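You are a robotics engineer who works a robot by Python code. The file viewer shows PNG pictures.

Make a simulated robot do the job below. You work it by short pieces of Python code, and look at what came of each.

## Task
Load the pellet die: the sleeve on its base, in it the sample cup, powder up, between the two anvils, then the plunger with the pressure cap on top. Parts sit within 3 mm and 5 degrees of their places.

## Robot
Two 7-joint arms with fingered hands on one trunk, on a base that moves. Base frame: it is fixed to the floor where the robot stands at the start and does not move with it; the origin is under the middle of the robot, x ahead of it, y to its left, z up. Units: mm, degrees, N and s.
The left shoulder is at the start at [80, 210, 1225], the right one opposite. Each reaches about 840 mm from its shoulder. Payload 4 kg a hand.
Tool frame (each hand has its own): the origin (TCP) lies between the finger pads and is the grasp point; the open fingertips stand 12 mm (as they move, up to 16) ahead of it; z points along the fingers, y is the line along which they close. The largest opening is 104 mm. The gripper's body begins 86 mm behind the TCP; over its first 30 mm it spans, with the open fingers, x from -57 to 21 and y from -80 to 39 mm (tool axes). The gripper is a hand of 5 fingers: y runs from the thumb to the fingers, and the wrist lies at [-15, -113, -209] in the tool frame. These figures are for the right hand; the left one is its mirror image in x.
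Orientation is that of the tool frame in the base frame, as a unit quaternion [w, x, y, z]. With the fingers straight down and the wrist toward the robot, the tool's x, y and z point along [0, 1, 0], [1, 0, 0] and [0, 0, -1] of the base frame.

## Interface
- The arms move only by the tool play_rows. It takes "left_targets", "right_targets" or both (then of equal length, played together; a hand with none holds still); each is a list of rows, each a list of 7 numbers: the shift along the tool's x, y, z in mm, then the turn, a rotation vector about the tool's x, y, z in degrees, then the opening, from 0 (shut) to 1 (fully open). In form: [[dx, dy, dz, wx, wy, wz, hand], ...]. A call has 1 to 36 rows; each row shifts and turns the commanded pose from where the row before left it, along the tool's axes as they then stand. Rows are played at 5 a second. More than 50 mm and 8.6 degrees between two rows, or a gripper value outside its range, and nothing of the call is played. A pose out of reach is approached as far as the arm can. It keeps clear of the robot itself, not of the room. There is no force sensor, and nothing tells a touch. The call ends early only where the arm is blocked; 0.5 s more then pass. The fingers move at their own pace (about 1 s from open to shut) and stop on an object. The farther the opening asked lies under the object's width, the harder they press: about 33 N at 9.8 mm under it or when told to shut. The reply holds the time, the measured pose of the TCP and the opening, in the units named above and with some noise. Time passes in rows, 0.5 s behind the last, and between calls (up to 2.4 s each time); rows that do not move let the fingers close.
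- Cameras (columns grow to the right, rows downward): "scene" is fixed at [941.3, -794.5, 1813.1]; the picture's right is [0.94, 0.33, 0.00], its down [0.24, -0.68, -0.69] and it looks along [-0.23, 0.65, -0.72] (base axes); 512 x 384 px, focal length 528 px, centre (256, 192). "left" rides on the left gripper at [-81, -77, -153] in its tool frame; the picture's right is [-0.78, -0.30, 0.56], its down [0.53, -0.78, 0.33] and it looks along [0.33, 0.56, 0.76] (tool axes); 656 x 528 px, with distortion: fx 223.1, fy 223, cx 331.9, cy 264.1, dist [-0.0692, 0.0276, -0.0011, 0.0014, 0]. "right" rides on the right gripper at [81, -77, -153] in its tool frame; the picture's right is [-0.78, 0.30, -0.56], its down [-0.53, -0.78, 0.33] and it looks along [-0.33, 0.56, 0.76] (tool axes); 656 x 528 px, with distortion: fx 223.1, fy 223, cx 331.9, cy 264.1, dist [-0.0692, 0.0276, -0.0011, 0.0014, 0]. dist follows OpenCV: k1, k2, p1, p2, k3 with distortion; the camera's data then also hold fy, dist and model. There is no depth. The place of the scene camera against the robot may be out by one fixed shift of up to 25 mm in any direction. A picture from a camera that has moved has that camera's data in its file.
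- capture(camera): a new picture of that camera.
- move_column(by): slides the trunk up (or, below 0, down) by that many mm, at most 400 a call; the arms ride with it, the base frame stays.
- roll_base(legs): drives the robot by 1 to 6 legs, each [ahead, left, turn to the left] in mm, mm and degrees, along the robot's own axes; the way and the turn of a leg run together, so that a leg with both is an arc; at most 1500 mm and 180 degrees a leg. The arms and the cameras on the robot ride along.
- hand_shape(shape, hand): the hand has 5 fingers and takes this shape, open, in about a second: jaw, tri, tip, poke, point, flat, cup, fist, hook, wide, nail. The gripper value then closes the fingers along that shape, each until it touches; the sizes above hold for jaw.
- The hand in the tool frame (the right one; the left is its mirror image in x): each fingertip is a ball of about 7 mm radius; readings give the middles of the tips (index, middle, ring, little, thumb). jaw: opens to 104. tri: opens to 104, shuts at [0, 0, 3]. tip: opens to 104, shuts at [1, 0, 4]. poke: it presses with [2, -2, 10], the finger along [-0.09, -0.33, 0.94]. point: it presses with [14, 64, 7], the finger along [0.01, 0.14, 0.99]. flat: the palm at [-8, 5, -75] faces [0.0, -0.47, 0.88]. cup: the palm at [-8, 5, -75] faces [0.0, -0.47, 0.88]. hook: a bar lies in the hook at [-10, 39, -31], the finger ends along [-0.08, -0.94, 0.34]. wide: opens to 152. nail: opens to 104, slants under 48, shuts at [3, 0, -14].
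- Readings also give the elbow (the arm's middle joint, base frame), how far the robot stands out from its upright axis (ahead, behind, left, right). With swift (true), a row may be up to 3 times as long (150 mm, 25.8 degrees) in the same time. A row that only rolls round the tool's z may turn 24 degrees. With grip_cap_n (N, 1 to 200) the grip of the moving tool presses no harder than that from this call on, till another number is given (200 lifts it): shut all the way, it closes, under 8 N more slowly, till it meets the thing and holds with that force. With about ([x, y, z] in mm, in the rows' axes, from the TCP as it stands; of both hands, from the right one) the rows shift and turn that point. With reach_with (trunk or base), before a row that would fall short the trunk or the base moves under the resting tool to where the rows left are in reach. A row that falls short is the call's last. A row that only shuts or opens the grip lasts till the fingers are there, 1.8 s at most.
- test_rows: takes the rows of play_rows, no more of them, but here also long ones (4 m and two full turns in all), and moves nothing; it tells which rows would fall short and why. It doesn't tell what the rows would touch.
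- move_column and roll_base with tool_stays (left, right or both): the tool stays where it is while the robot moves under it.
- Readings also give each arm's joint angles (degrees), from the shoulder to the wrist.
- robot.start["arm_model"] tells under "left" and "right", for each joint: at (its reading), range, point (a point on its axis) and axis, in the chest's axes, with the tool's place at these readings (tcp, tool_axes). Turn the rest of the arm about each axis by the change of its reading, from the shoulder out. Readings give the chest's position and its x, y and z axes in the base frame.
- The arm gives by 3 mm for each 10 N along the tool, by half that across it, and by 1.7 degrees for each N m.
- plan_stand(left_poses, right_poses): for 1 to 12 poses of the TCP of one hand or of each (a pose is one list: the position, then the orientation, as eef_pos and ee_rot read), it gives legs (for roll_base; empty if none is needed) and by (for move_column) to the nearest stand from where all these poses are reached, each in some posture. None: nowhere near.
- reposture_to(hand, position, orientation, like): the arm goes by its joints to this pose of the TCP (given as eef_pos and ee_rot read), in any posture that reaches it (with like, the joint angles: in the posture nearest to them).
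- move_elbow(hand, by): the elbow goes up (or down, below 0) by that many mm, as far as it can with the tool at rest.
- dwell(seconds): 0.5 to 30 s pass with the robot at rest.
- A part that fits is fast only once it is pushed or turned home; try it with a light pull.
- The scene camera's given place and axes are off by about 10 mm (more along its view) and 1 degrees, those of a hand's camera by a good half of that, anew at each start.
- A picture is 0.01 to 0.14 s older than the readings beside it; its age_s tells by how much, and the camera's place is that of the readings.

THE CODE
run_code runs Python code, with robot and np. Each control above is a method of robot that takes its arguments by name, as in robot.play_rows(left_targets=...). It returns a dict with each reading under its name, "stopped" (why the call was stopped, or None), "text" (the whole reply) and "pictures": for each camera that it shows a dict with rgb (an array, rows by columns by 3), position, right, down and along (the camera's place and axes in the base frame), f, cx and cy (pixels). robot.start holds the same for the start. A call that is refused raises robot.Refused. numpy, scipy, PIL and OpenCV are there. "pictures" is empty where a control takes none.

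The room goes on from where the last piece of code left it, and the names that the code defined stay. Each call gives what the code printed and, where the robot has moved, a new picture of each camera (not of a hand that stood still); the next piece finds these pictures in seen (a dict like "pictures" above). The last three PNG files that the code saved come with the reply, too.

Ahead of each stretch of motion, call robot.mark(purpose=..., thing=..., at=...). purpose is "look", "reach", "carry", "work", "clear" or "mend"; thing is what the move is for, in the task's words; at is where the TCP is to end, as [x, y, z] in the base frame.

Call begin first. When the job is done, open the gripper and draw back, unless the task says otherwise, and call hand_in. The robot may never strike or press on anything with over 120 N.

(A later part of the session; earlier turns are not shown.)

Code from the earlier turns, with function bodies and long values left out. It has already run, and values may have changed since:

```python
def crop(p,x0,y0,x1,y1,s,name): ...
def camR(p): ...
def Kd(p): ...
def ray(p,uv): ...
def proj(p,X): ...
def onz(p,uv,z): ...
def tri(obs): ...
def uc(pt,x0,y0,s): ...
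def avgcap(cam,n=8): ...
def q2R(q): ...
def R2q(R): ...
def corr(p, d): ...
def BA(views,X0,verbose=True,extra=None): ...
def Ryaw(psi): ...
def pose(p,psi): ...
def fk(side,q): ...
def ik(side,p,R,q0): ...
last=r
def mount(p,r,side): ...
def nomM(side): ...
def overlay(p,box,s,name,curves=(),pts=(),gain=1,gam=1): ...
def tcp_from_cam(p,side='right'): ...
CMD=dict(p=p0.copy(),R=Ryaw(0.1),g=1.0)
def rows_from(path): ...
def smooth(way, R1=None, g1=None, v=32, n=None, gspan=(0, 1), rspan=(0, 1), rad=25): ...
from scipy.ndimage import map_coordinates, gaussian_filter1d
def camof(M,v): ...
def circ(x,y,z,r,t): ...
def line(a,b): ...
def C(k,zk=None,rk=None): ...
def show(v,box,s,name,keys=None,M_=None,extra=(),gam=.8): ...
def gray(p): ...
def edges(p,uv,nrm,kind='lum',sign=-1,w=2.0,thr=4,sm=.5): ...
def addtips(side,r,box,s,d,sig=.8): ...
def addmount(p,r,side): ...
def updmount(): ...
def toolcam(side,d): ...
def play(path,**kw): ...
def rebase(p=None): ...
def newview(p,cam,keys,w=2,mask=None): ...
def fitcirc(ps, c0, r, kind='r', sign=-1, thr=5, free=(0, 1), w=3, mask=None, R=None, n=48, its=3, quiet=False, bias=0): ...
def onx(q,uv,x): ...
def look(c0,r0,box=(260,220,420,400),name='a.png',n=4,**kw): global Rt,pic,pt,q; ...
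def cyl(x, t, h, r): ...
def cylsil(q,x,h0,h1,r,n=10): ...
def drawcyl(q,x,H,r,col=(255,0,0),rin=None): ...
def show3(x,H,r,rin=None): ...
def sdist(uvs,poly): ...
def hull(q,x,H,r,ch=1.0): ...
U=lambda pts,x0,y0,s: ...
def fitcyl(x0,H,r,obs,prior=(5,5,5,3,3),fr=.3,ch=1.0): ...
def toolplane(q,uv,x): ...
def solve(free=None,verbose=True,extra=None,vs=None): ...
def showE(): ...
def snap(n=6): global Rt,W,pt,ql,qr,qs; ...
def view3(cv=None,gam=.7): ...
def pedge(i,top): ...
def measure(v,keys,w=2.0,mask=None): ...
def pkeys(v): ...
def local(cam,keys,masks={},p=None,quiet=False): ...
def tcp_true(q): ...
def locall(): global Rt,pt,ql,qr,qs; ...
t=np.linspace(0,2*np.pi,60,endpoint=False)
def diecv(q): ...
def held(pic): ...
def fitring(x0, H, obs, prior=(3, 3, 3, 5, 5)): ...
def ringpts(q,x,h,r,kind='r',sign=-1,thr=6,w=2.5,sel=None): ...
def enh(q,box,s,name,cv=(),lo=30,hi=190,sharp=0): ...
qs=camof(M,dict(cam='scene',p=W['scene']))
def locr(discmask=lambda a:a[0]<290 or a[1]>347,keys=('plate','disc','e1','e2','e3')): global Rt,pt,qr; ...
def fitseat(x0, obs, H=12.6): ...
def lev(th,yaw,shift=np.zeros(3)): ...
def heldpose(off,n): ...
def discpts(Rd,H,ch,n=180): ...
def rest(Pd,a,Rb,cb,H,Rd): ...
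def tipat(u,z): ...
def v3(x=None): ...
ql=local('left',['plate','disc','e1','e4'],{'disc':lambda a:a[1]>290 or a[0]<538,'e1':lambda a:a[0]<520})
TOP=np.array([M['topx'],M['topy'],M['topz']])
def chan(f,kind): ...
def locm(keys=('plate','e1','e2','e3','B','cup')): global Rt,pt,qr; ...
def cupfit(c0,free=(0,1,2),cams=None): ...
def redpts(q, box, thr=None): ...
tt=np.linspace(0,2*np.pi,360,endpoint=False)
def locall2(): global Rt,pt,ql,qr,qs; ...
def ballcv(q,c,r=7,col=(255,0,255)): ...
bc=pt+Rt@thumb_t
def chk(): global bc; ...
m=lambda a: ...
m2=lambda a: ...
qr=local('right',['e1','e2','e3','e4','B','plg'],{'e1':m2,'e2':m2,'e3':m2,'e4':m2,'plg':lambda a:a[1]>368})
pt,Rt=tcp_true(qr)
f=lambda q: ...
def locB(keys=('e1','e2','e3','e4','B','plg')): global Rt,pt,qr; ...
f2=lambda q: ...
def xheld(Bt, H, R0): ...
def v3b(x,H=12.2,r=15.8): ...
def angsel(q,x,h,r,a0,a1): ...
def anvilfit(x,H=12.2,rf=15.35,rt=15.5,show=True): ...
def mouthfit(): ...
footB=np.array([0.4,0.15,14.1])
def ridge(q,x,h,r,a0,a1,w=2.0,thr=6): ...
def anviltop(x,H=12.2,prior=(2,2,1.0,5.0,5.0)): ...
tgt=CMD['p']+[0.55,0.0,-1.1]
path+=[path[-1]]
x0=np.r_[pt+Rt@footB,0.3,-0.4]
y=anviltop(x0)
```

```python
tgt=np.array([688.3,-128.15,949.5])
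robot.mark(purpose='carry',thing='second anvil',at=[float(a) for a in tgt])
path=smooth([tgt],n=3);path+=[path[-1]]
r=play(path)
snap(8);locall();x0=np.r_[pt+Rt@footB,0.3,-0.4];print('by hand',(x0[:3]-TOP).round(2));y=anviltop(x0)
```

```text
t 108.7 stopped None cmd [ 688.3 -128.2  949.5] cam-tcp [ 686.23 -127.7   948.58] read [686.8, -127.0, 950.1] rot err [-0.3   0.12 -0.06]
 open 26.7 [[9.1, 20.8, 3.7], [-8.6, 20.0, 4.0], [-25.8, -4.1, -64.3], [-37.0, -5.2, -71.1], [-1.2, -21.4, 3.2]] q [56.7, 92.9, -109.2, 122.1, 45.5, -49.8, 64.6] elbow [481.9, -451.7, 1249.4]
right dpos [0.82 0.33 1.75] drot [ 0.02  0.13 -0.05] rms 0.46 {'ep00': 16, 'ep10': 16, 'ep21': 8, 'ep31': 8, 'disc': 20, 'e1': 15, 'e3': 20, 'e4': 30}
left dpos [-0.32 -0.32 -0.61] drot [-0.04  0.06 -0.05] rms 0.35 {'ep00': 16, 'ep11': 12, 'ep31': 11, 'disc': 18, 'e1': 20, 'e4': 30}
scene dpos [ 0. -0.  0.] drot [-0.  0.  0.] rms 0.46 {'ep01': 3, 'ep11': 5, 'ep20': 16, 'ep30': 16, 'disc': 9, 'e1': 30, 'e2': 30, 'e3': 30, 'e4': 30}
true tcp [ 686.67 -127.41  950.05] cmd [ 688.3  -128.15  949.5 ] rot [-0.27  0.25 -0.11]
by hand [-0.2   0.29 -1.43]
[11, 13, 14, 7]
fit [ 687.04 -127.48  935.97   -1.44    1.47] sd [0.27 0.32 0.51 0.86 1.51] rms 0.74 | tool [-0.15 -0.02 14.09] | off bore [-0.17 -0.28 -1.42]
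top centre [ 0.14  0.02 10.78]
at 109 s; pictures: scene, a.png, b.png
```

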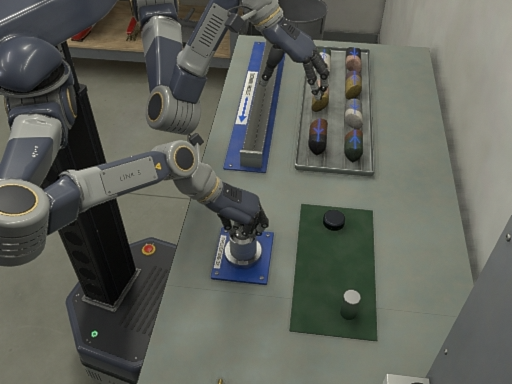

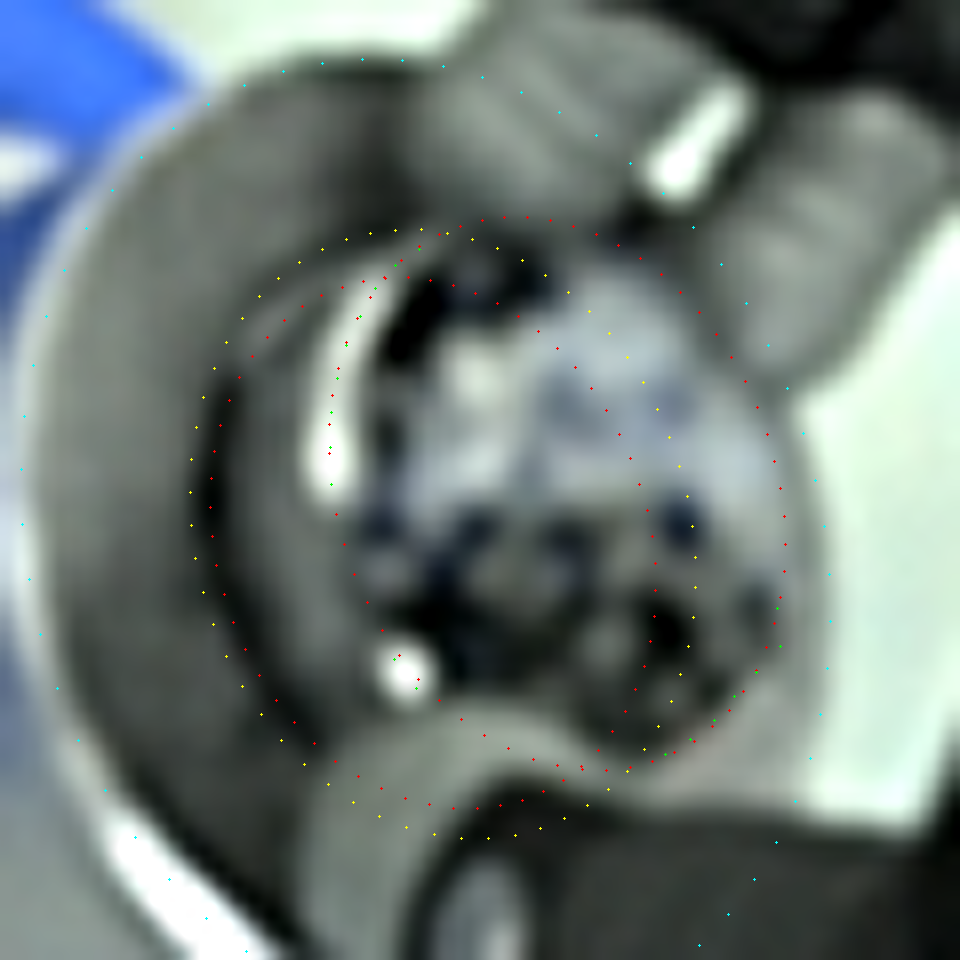

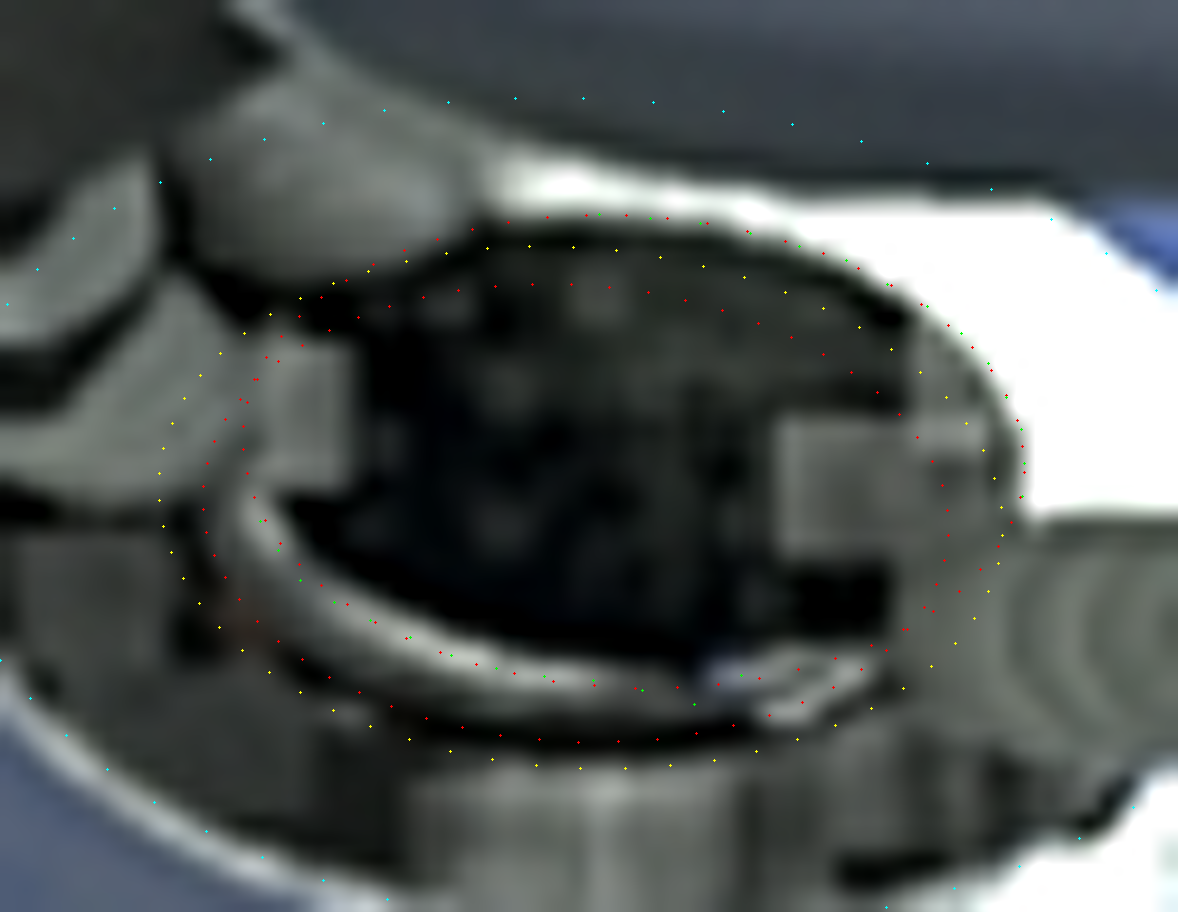

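```python
robot.mark(purpose='clear',thing='second anvil',at=[float(a) for a in CMD['p']])
r=play([(CMD['p'].copy(),CMD['R'],0.44)],grip_cap_n=12)
snap(8);locall()
f=lambda q:diecv(q)+[(proj(q,circ(TOP[0],TOP[1],923.1,15.4,t)),(0,255,0))]
enh(qr,(295,265,375,345),12,'a.png',f(qr),lo=10,hi=150,sharp=1.);enh(ql,(550,238,620,293),17,'b.png',f(ql),lo=10,hi=190,sharp=.5);enh(qs,(222,212,266,256),20,'c.png',f(qs),lo=10,hi=200)
```

```text
t 110.2 stopped None cmd [ 688.3 -128.2  949.5] cam-tcp [ 686.55 -128.81  948.7 ] read [686.6, -127.3, 949.4] rot err [-0.29 -0.05 -0.07]
 open 45.4 [[9.4, 29.8, 4.6], [-8.2, 29.9, 4.2], [-25.5, -7.3, -55.7], [-36.7, -8.0, -62.4], [-0.4, -31.7, 3.3]] q [56.8, 92.7, -109.3, 122.2, 45.2, -49.7, 64.7] elbow [479.2, -450.6, 1244.6]
right dpos [0.58 1.01 1.31] drot [ 0.06  0.25 -0.05] rms 0.48 {'ep00': 16, 'ep10': 16, 'ep21': 6, 'ep31': 8, 'disc': 17, 'e1': 15, 'e3': 20, 'e4': 30}
left dpos [-0.31 -0.28 -0.59] drot [-0.04  0.06 -0.05] rms 0.34 {'ep00': 16, 'ep11': 12, 'ep31': 10, 'disc': 18, 'e1': 20, 'e4': 30}
scene dpos [ 0.  0. -0.] drot [ 0. -0. -0.] rms 0.61 {'ep11': 13, 'ep20': 16, 'ep30': 16, 'disc': 9, 'e1': 30, 'e2': 30, 'e3': 30, 'e4': 30}
true tcp [ 686.42 -127.74  949.45] cmd [ 688.3  -128.15  949.5 ] rot [-0.23  0.2  -0.12]
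at 110 s; pictures: scene, right, a.png, b.png, c.png
```

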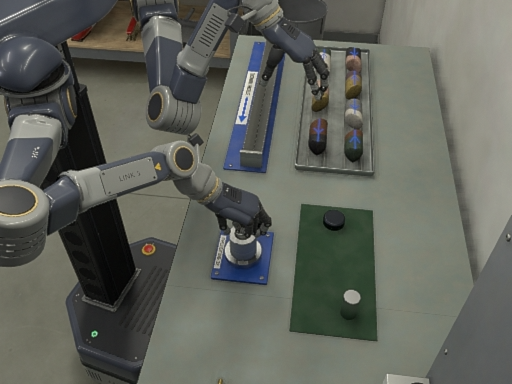

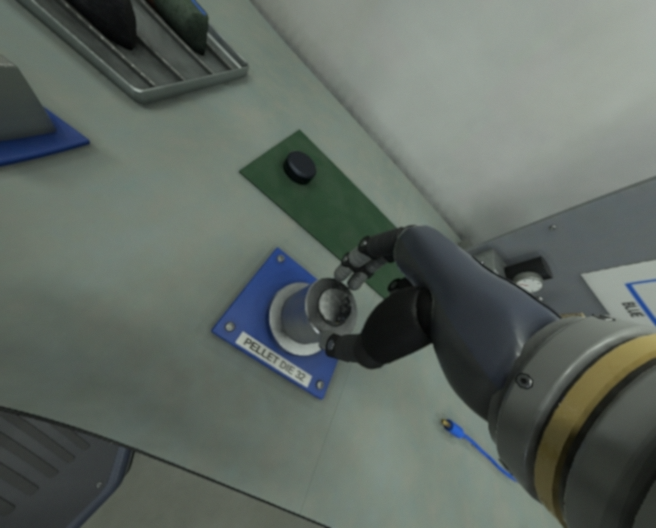

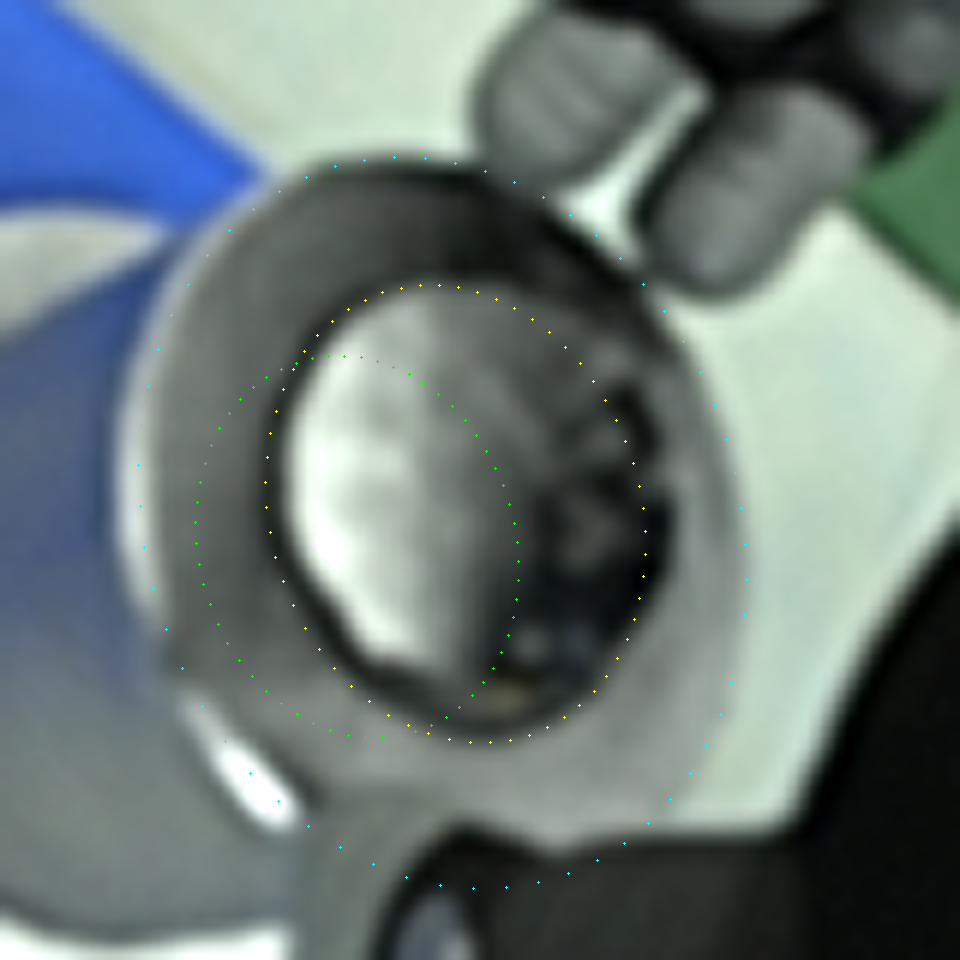

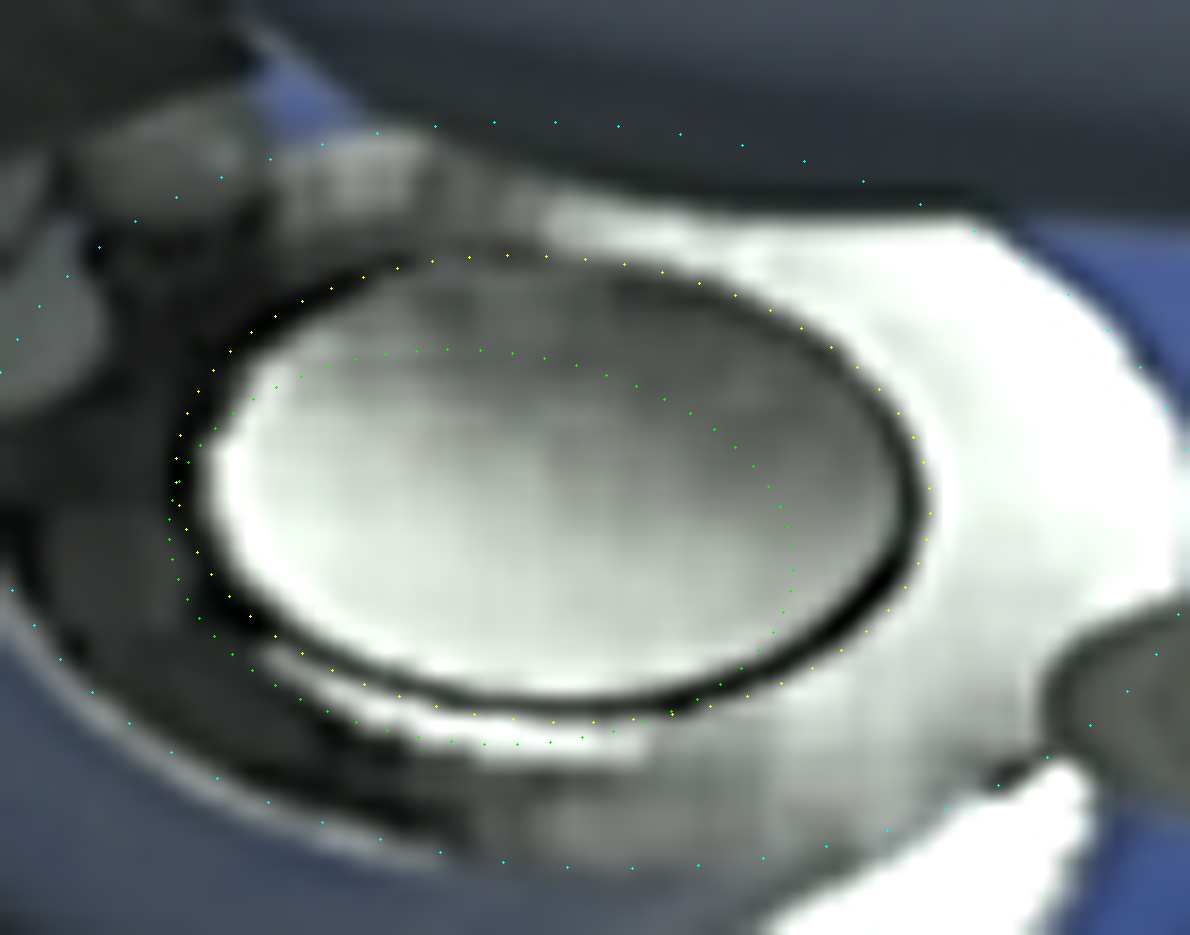

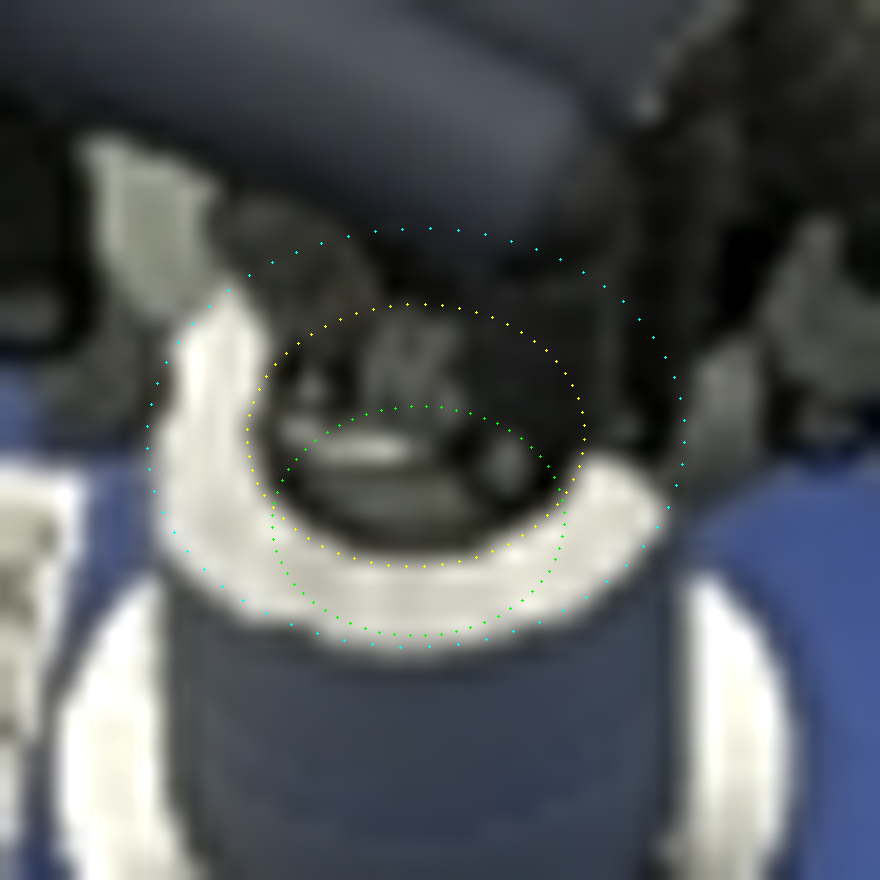

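```python
HB=12.2
x0=np.r_[TOP+[0,-1.3,-6.0],-18,-3]
def fitB(x,its=2):
    for it in range(its):
        obs=[]
        p=ringpts(ql,x,HB,15.4,'lum',-1,10,3.0 if it==0 else 1.8,angsel(ql,x,HB,15.4,-20,230));obs.append((ql,p,15.5,HB,.3))
        p=ringpts(qr,x,HB,15.4,'lum',-1,10,3.0 if it==0 else 1.8,angsel(qr,x,HB,15.4,45,185));obs.append((qr,p,15.5,HB,.3))
        p=ringpts(qr,x,HB,15.4,'lum',1,6,3.0 if it==0 else 1.8,angsel(qr,x,HB,15.4,-140,-55));obs.append((qr,p,15.6,HB,.3))
        p=ridge(qs,x,HB-.3,15.4,-125,-75);obs.append((qs,p,15.4,HB-.3,.4))
        obs=[o for o in obs if len(o[1])];print([len(o[1]) for o in obs]);x=fitring(x,HB,obs,prior=(3,3,3,20,20))
    return x,obs
xB,obs=fitB(x0,3)
def rep(xx,H,r=15.8):
    top=cyl(xx,tt,H,r);ft=cyl(xx,tt,0,r);i=top[:,2].argmax();j=top[:,2].argmin()
    print('top high',(top[i]-TOP).round(2),'top low',(top[j]-TOP).round(2),'foot high',(ft[i]-TOP).round(2),'foot low',(ft[j]-TOP).round(2))
    d=top[i]-top[j];print('tilt',np.degrees(np.arctan2(d[2],np.hypot(*d[:2]))),'az',np.degrees(np.arctan2(d[1],d[0])))
tt=np.linspace(0,2*np.pi,360,endpoint=False);rep(xB,HB)
f=lambda q:diecv(q)+[(proj(q,cyl(xB,t,0,15.5)),(255,0,255)),(proj(q,cyl(xB,t,HB,15.5)),(255,0,0))]+[(o[1],(0,255,0)) for o in obs if o[0] is q]
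enh(qr,(305,275,365,335),16,'a.png',f(qr),lo=10,hi=170,sharp=1.);enh(ql,(552,240,614,288),19,'b.png',f(ql),lo=10,hi=230,sharp=.5);enh(qs,(226,220,260,249),26,'c.png',f(qs),lo=10,hi=150)
```

```text
[30, 18, 8, 7]
fit [ 689.18 -128.81  932.57  -17.12  -12.42] sd [0.36 0.31 0.42 1.51 1.86] rms 0.99 | tool [-1.9   1.81 16.94] | off bore [ 1.98 -1.61 -4.82]
[31, 18, 8, 7]
fit [ 689.19 -128.95  932.55  -17.68  -12.38] sd [0.35 0.3  0.4  1.47 1.8 ] rms 1.01 | tool [-2.03  1.77 16.95] | off bore [ 1.99 -1.75 -4.83]
[31, 18, 8, 7]
fit [ 689.18 -128.94  932.53  -17.61  -12.31] sd [0.35 0.3  0.4  1.48 1.8 ] rms 1.01 | tool [-2.02  1.76 16.97] | off bore [ 1.98 -1.74 -4.86]
top high [  7.85 -10.12  12.28] top low [-9.02 13.97  0.71] foot high [ 10.41 -13.78   0.93] foot low [ -6.46  10.3  -10.64]
tilt 21.483885335602306 az -54.99637422553331
at 110 s; pictures: a.png, b.png, c.png
```

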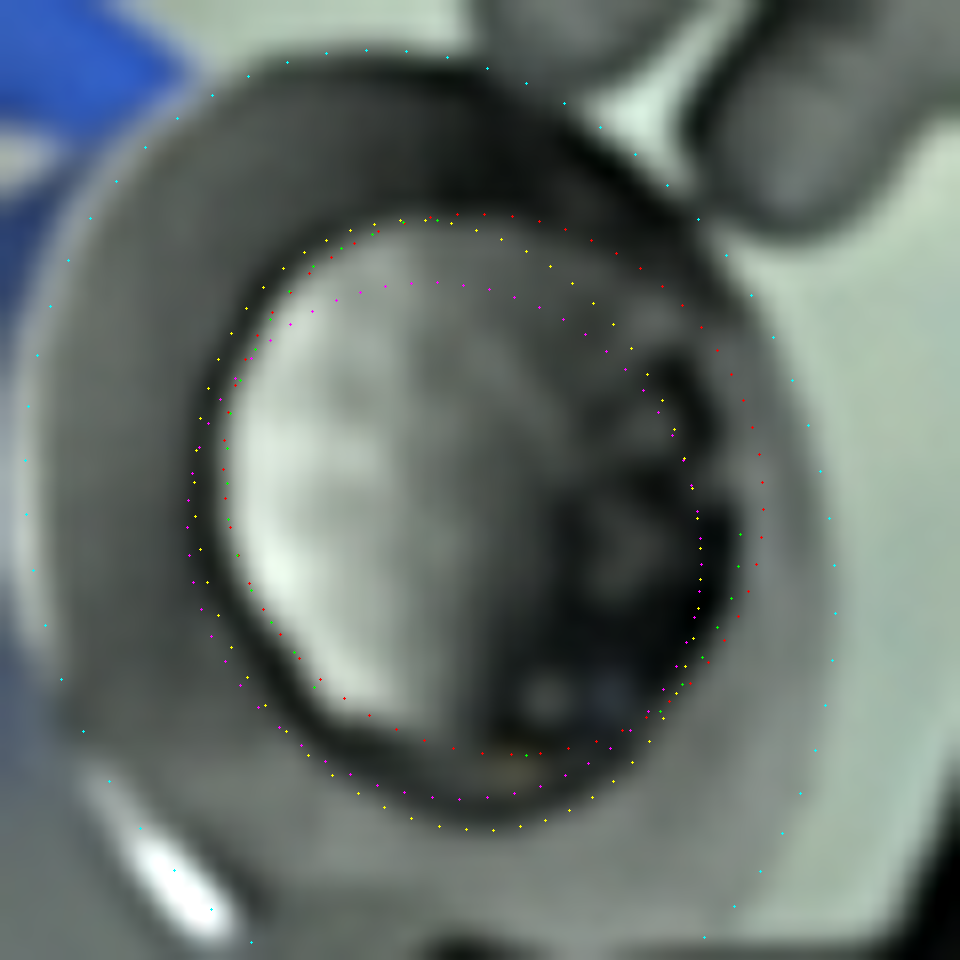

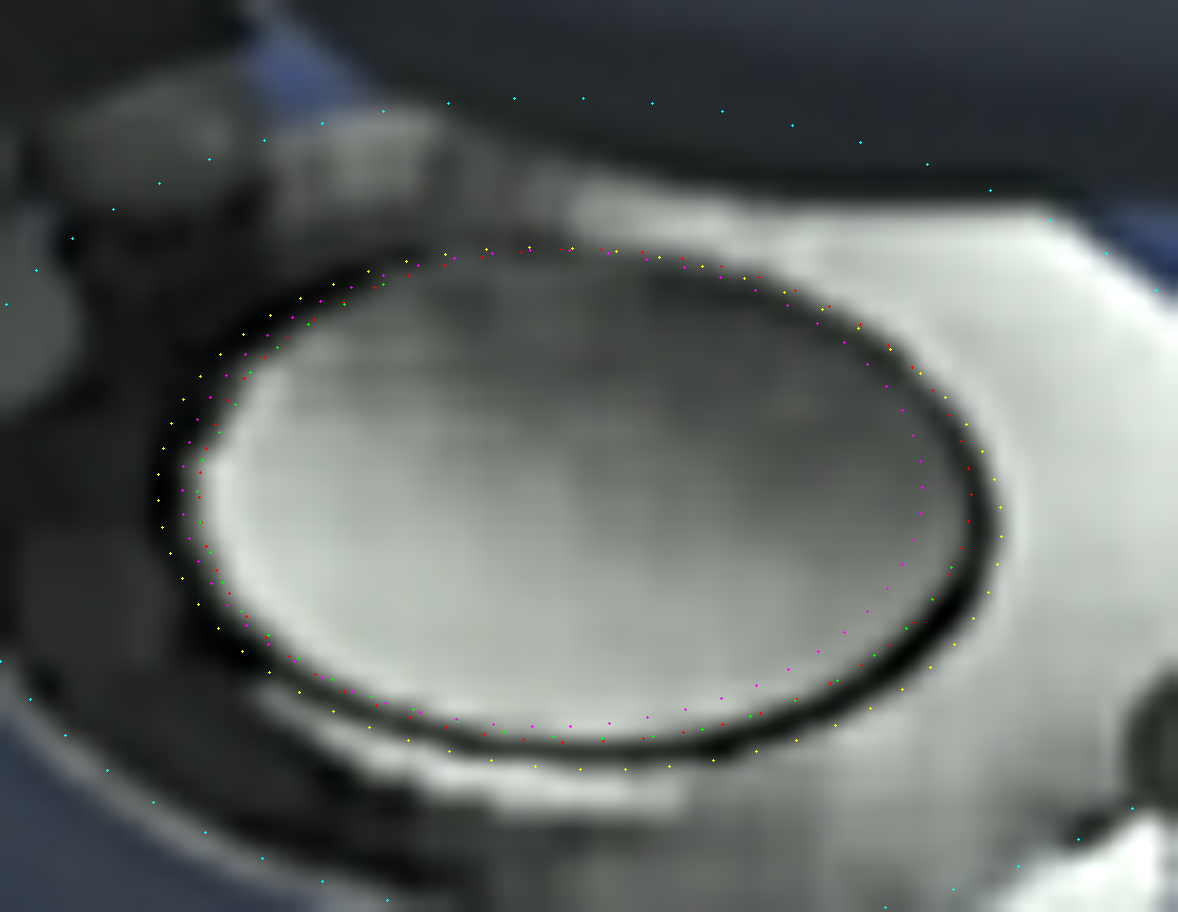

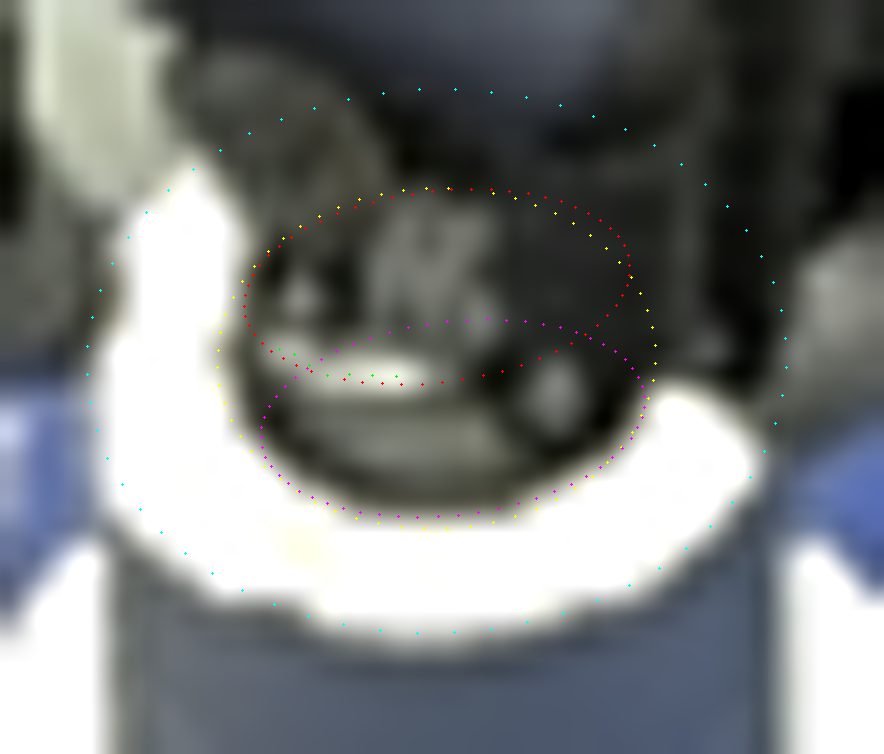

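```python
azB=-60
uB=np.array([np.cos(np.radians(azB)),np.sin(np.radians(azB)),0])
thumb_t=np.array([-0.2,-30.9,3.0])
ball=TOP+6.3*uB+[0,0,21.5]
tgt=ball-CMD['R']@thumb_t-np.array([-1.3,0.3,-0.5]);print(tgt)
robot.mark(purpose='mend',thing='second anvil',at=[float(a) for a in tgt])
p0=CMD['p'].copy()
path=smooth([p0+[0,0,15],tgt+[0,0,1.8],tgt],n=7,rad=8);path+=[path[-1]]
for q,_,_ in path: print((q+CMD['R']@thumb_t-TOP).round(1))
r=play(path)
def chk(cv=None):
    global bc
    snap(8);locall2();bc=pt+Rt@thumb_t;print('ball',(bc-TOP).round(2),'by reading',(pt+Rt@np.array(last['right_fingertips'][4])-TOP).round(2))
    f=lambda q:diecv(q)+[ballcv(q,bc,8)]+(cv(q) if cv else [])
    enh(qr,(275,300,345,380),13,'a.png',f(qr),lo=15,hi=190,sharp=1.);enh(ql,(545,238,615,293),17,'b.png',f(ql),lo=10,hi=230,sharp=.5);enh(qs,(222,208,266,252),20,'c.png',f(qs),lo=10,hi=200)
chk(lambda q:[(proj(q,cyl(xB,t,HB,15.5)),(255,0,0))])
```

```text
[ 720.5250494  -122.23323879  963.3016589 ]
[-27.8 -11.7  10.7]
[-27.7 -11.7  17.3]
[-21.9 -10.6  23.2]
[-12.3  -8.8  23.5]
[-3.4 -7.2 23.7]
[ 3.  -6.  23.5]
[ 4.4 -5.8 22. ]
[ 4.4 -5.8 22. ]
t 112.0 stopped None cmd [ 720.5 -122.2  963.3] cam-tcp [ 719.61 -121.68  962.25] read [719.4, -121.4, 964.0] rot err [-0.32  0.04  0.03]
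 open 45.4 [[9.4, 29.8, 4.6], [-8.2, 29.9, 4.2], [-24.6, -6.6, -54.8], [-35.6, -9.4, -62.1], [-0.4, -31.7, 3.3]] q [52.6, 95.6, -106.5, 116.1, 52.7, -48.3, 61.0] elbow [498.2, -436.7, 1260.5]
right dpos [0.18 0.54 1.65] drot [ 0.05  0.12 -0.12] rms 0.42 {'ep00': 16, 'ep10': 16, 'ep21': 9, 'ep31': 10, 'disc': 16, 'e1': 17, 'e3': 17, 'e4': 30}
left dpos [-0.29 -0.31 -0.56] drot [-0.03  0.05 -0.06] rms 0.5 {'ep00': 16, 'ep11': 12, 'ep21': 9, 'ep31': 16, 'disc': 18, 'e1': 18, 'e4': 30}
scene dpos [-0.  0.  0.] drot [0. 0. 0.] rms 0.58 {'ep01': 5, 'ep11': 8, 'ep20': 16, 'ep30': 16, 'disc': 11, 'e1': 30, 'e2': 30, 'e3': 30, 'e4': 30}
true tcp [ 719.36 -121.26  963.61] cmd [ 720.53 -122.23  963.3 ] rot [-0.27  0.16 -0.1 ]
ball [ 3.25 -4.76 22.44] by reading [ 2.58 -5.21 22.12]
at 112 s; pictures: scene, right, a.png, b.png, c.png
```

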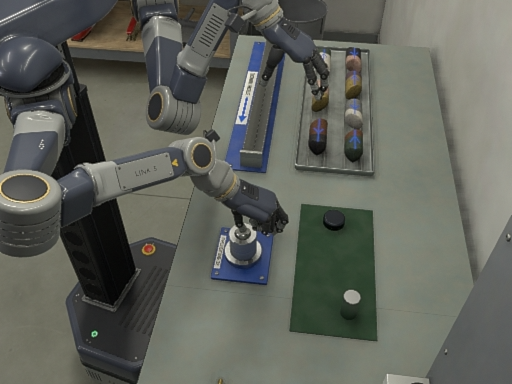

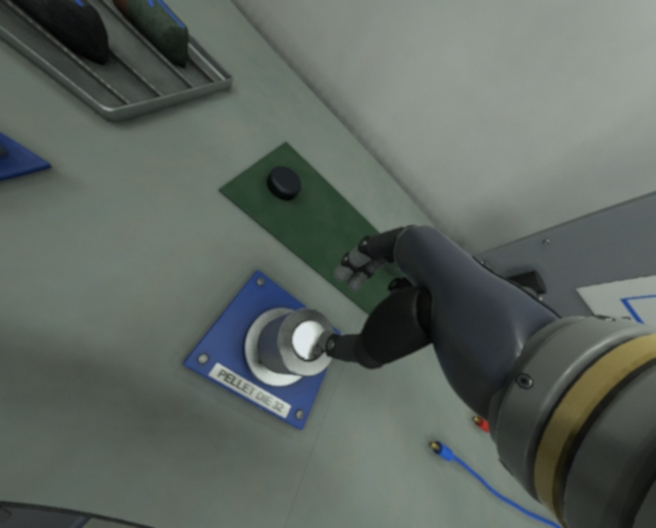

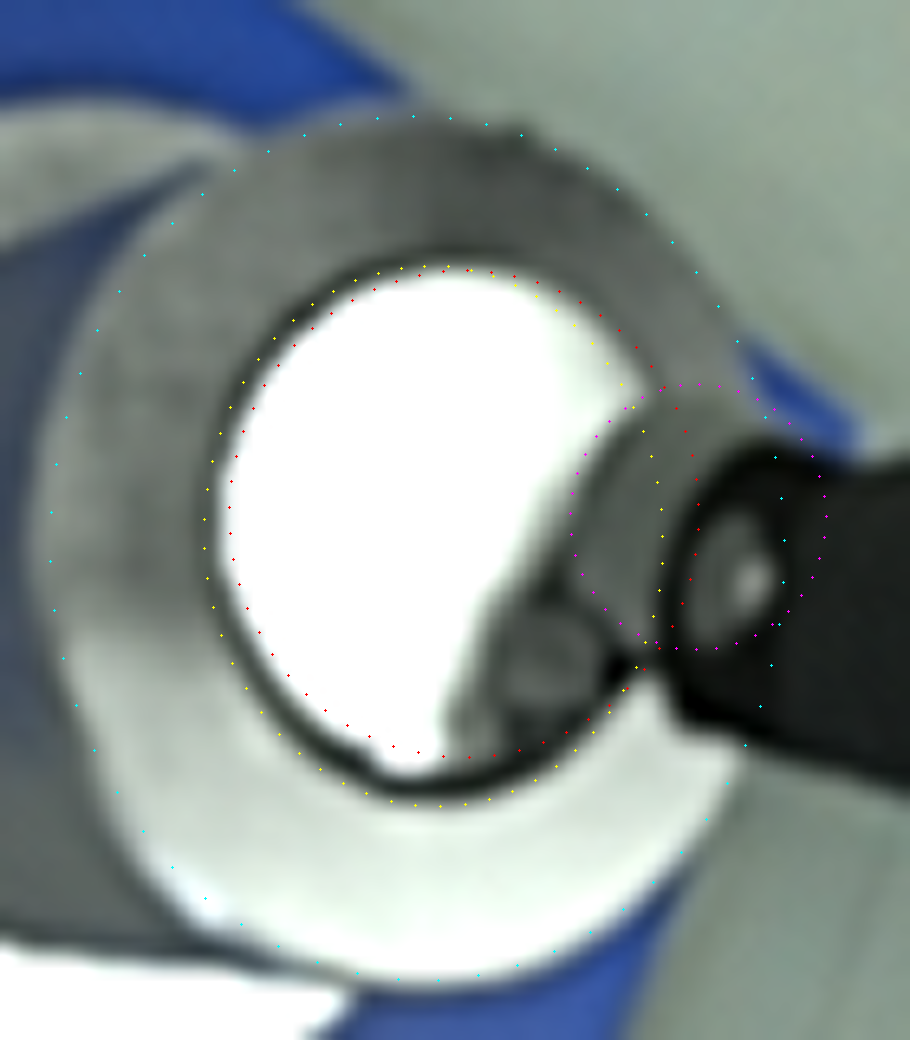

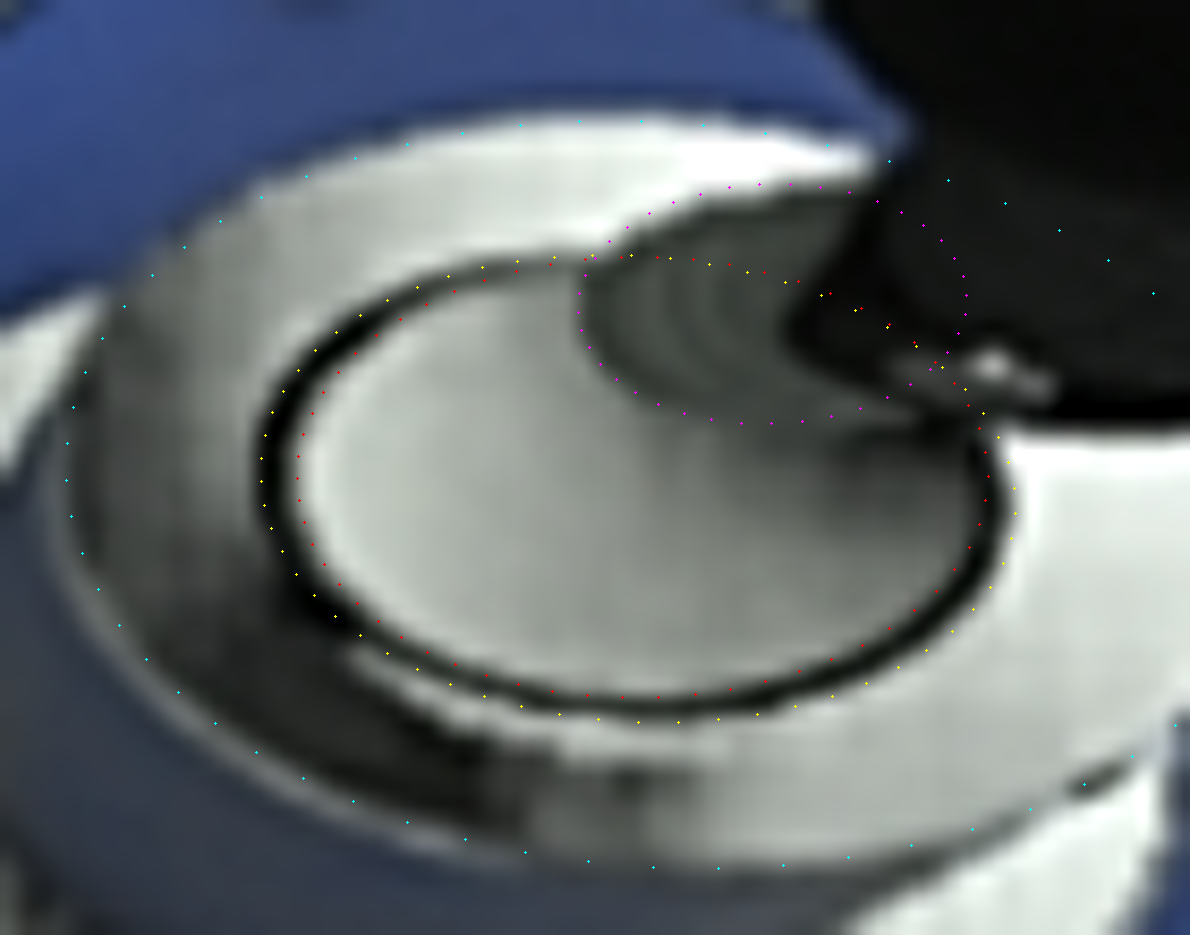

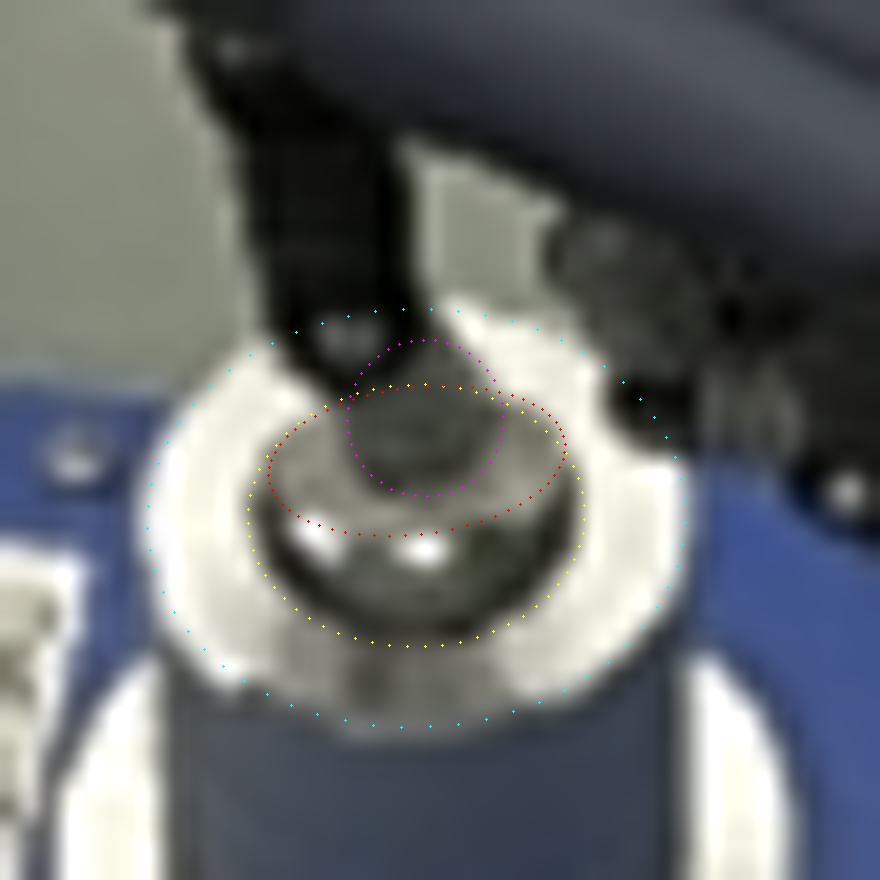

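```python
off=CMD['p']-(bc+np.array([-0.3,-0.2,-0.1]))
way=[(6.5,20.0),(7.4,17.8),(8.8,16.8),(10.5,16.5),(12.3,16.5),(14.0,16.7),(15.6,17.0),(15.6,17.0)]
path=[(TOP+a*uB+[0,0,b]+off,CMD['R'],CMD['g']) for a,b in way]
robot.mark(purpose='mend',thing='second anvil',at=[float(a) for a in path[-1][0]])
r=play(path,grip_cap_n=12)
chk(lambda q:[(proj(q,circ(TOP[0],TOP[1],923.1,15.4,t)),(0,255,0))])
```

```text
t 113.8 stopped None cmd [ 725.4 -130.8  958. ] cam-tcp [ 724.59 -131.37  958.68] read [724.1, -130.1, 958.3] rot err [-0.29 -0.04 -0.11]
 open 45.6 [[9.4, 29.8, 4.6], [-8.2, 29.9, 4.2], [-24.6, -6.6, -54.8], [-35.6, -9.4, -62.1], [-0.4, -31.7, 3.3]] q [53.9, 95.0, -107.5, 115.0, 52.6, -46.6, 59.2] elbow [494.5, -440.7, 1257.1]
right dpos [-0.23  0.78 -0.46] drot [ 0.06  0.22 -0.02] rms 0.44 {'ep01': 16, 'ep11': 16, 'ep21': 10, 'ep31': 11, 'disc': 18, 'e1': 18, 'e3': 18, 'e4': 30}
left dpos [-0.31 -0.65 -0.65] drot [ 0.02  0.05 -0.07] rms 0.38 {'ep00': 16, 'ep11': 12, 'ep21': 9, 'ep31': 16, 'disc': 18, 'e1': 19, 'e4': 30}
scene dpos [-0.  0.  0.] drot [0. 0. 0.] rms 0.53 {'ep11': 8, 'ep20': 16, 'ep30': 14, 'disc': 12, 'e1': 30, 'e2': 30, 'e3': 30, 'e4': 30}
true tcp [ 723.74 -130.45  957.71] cmd [ 725.37 -130.79  957.96] rot [-0.22  0.19 -0.13]
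ball [  7.63 -13.93  16.54] by reading [  6.95 -14.38  16.22]
at 114 s; pictures: scene, right, a.png, b.png, c.png
```

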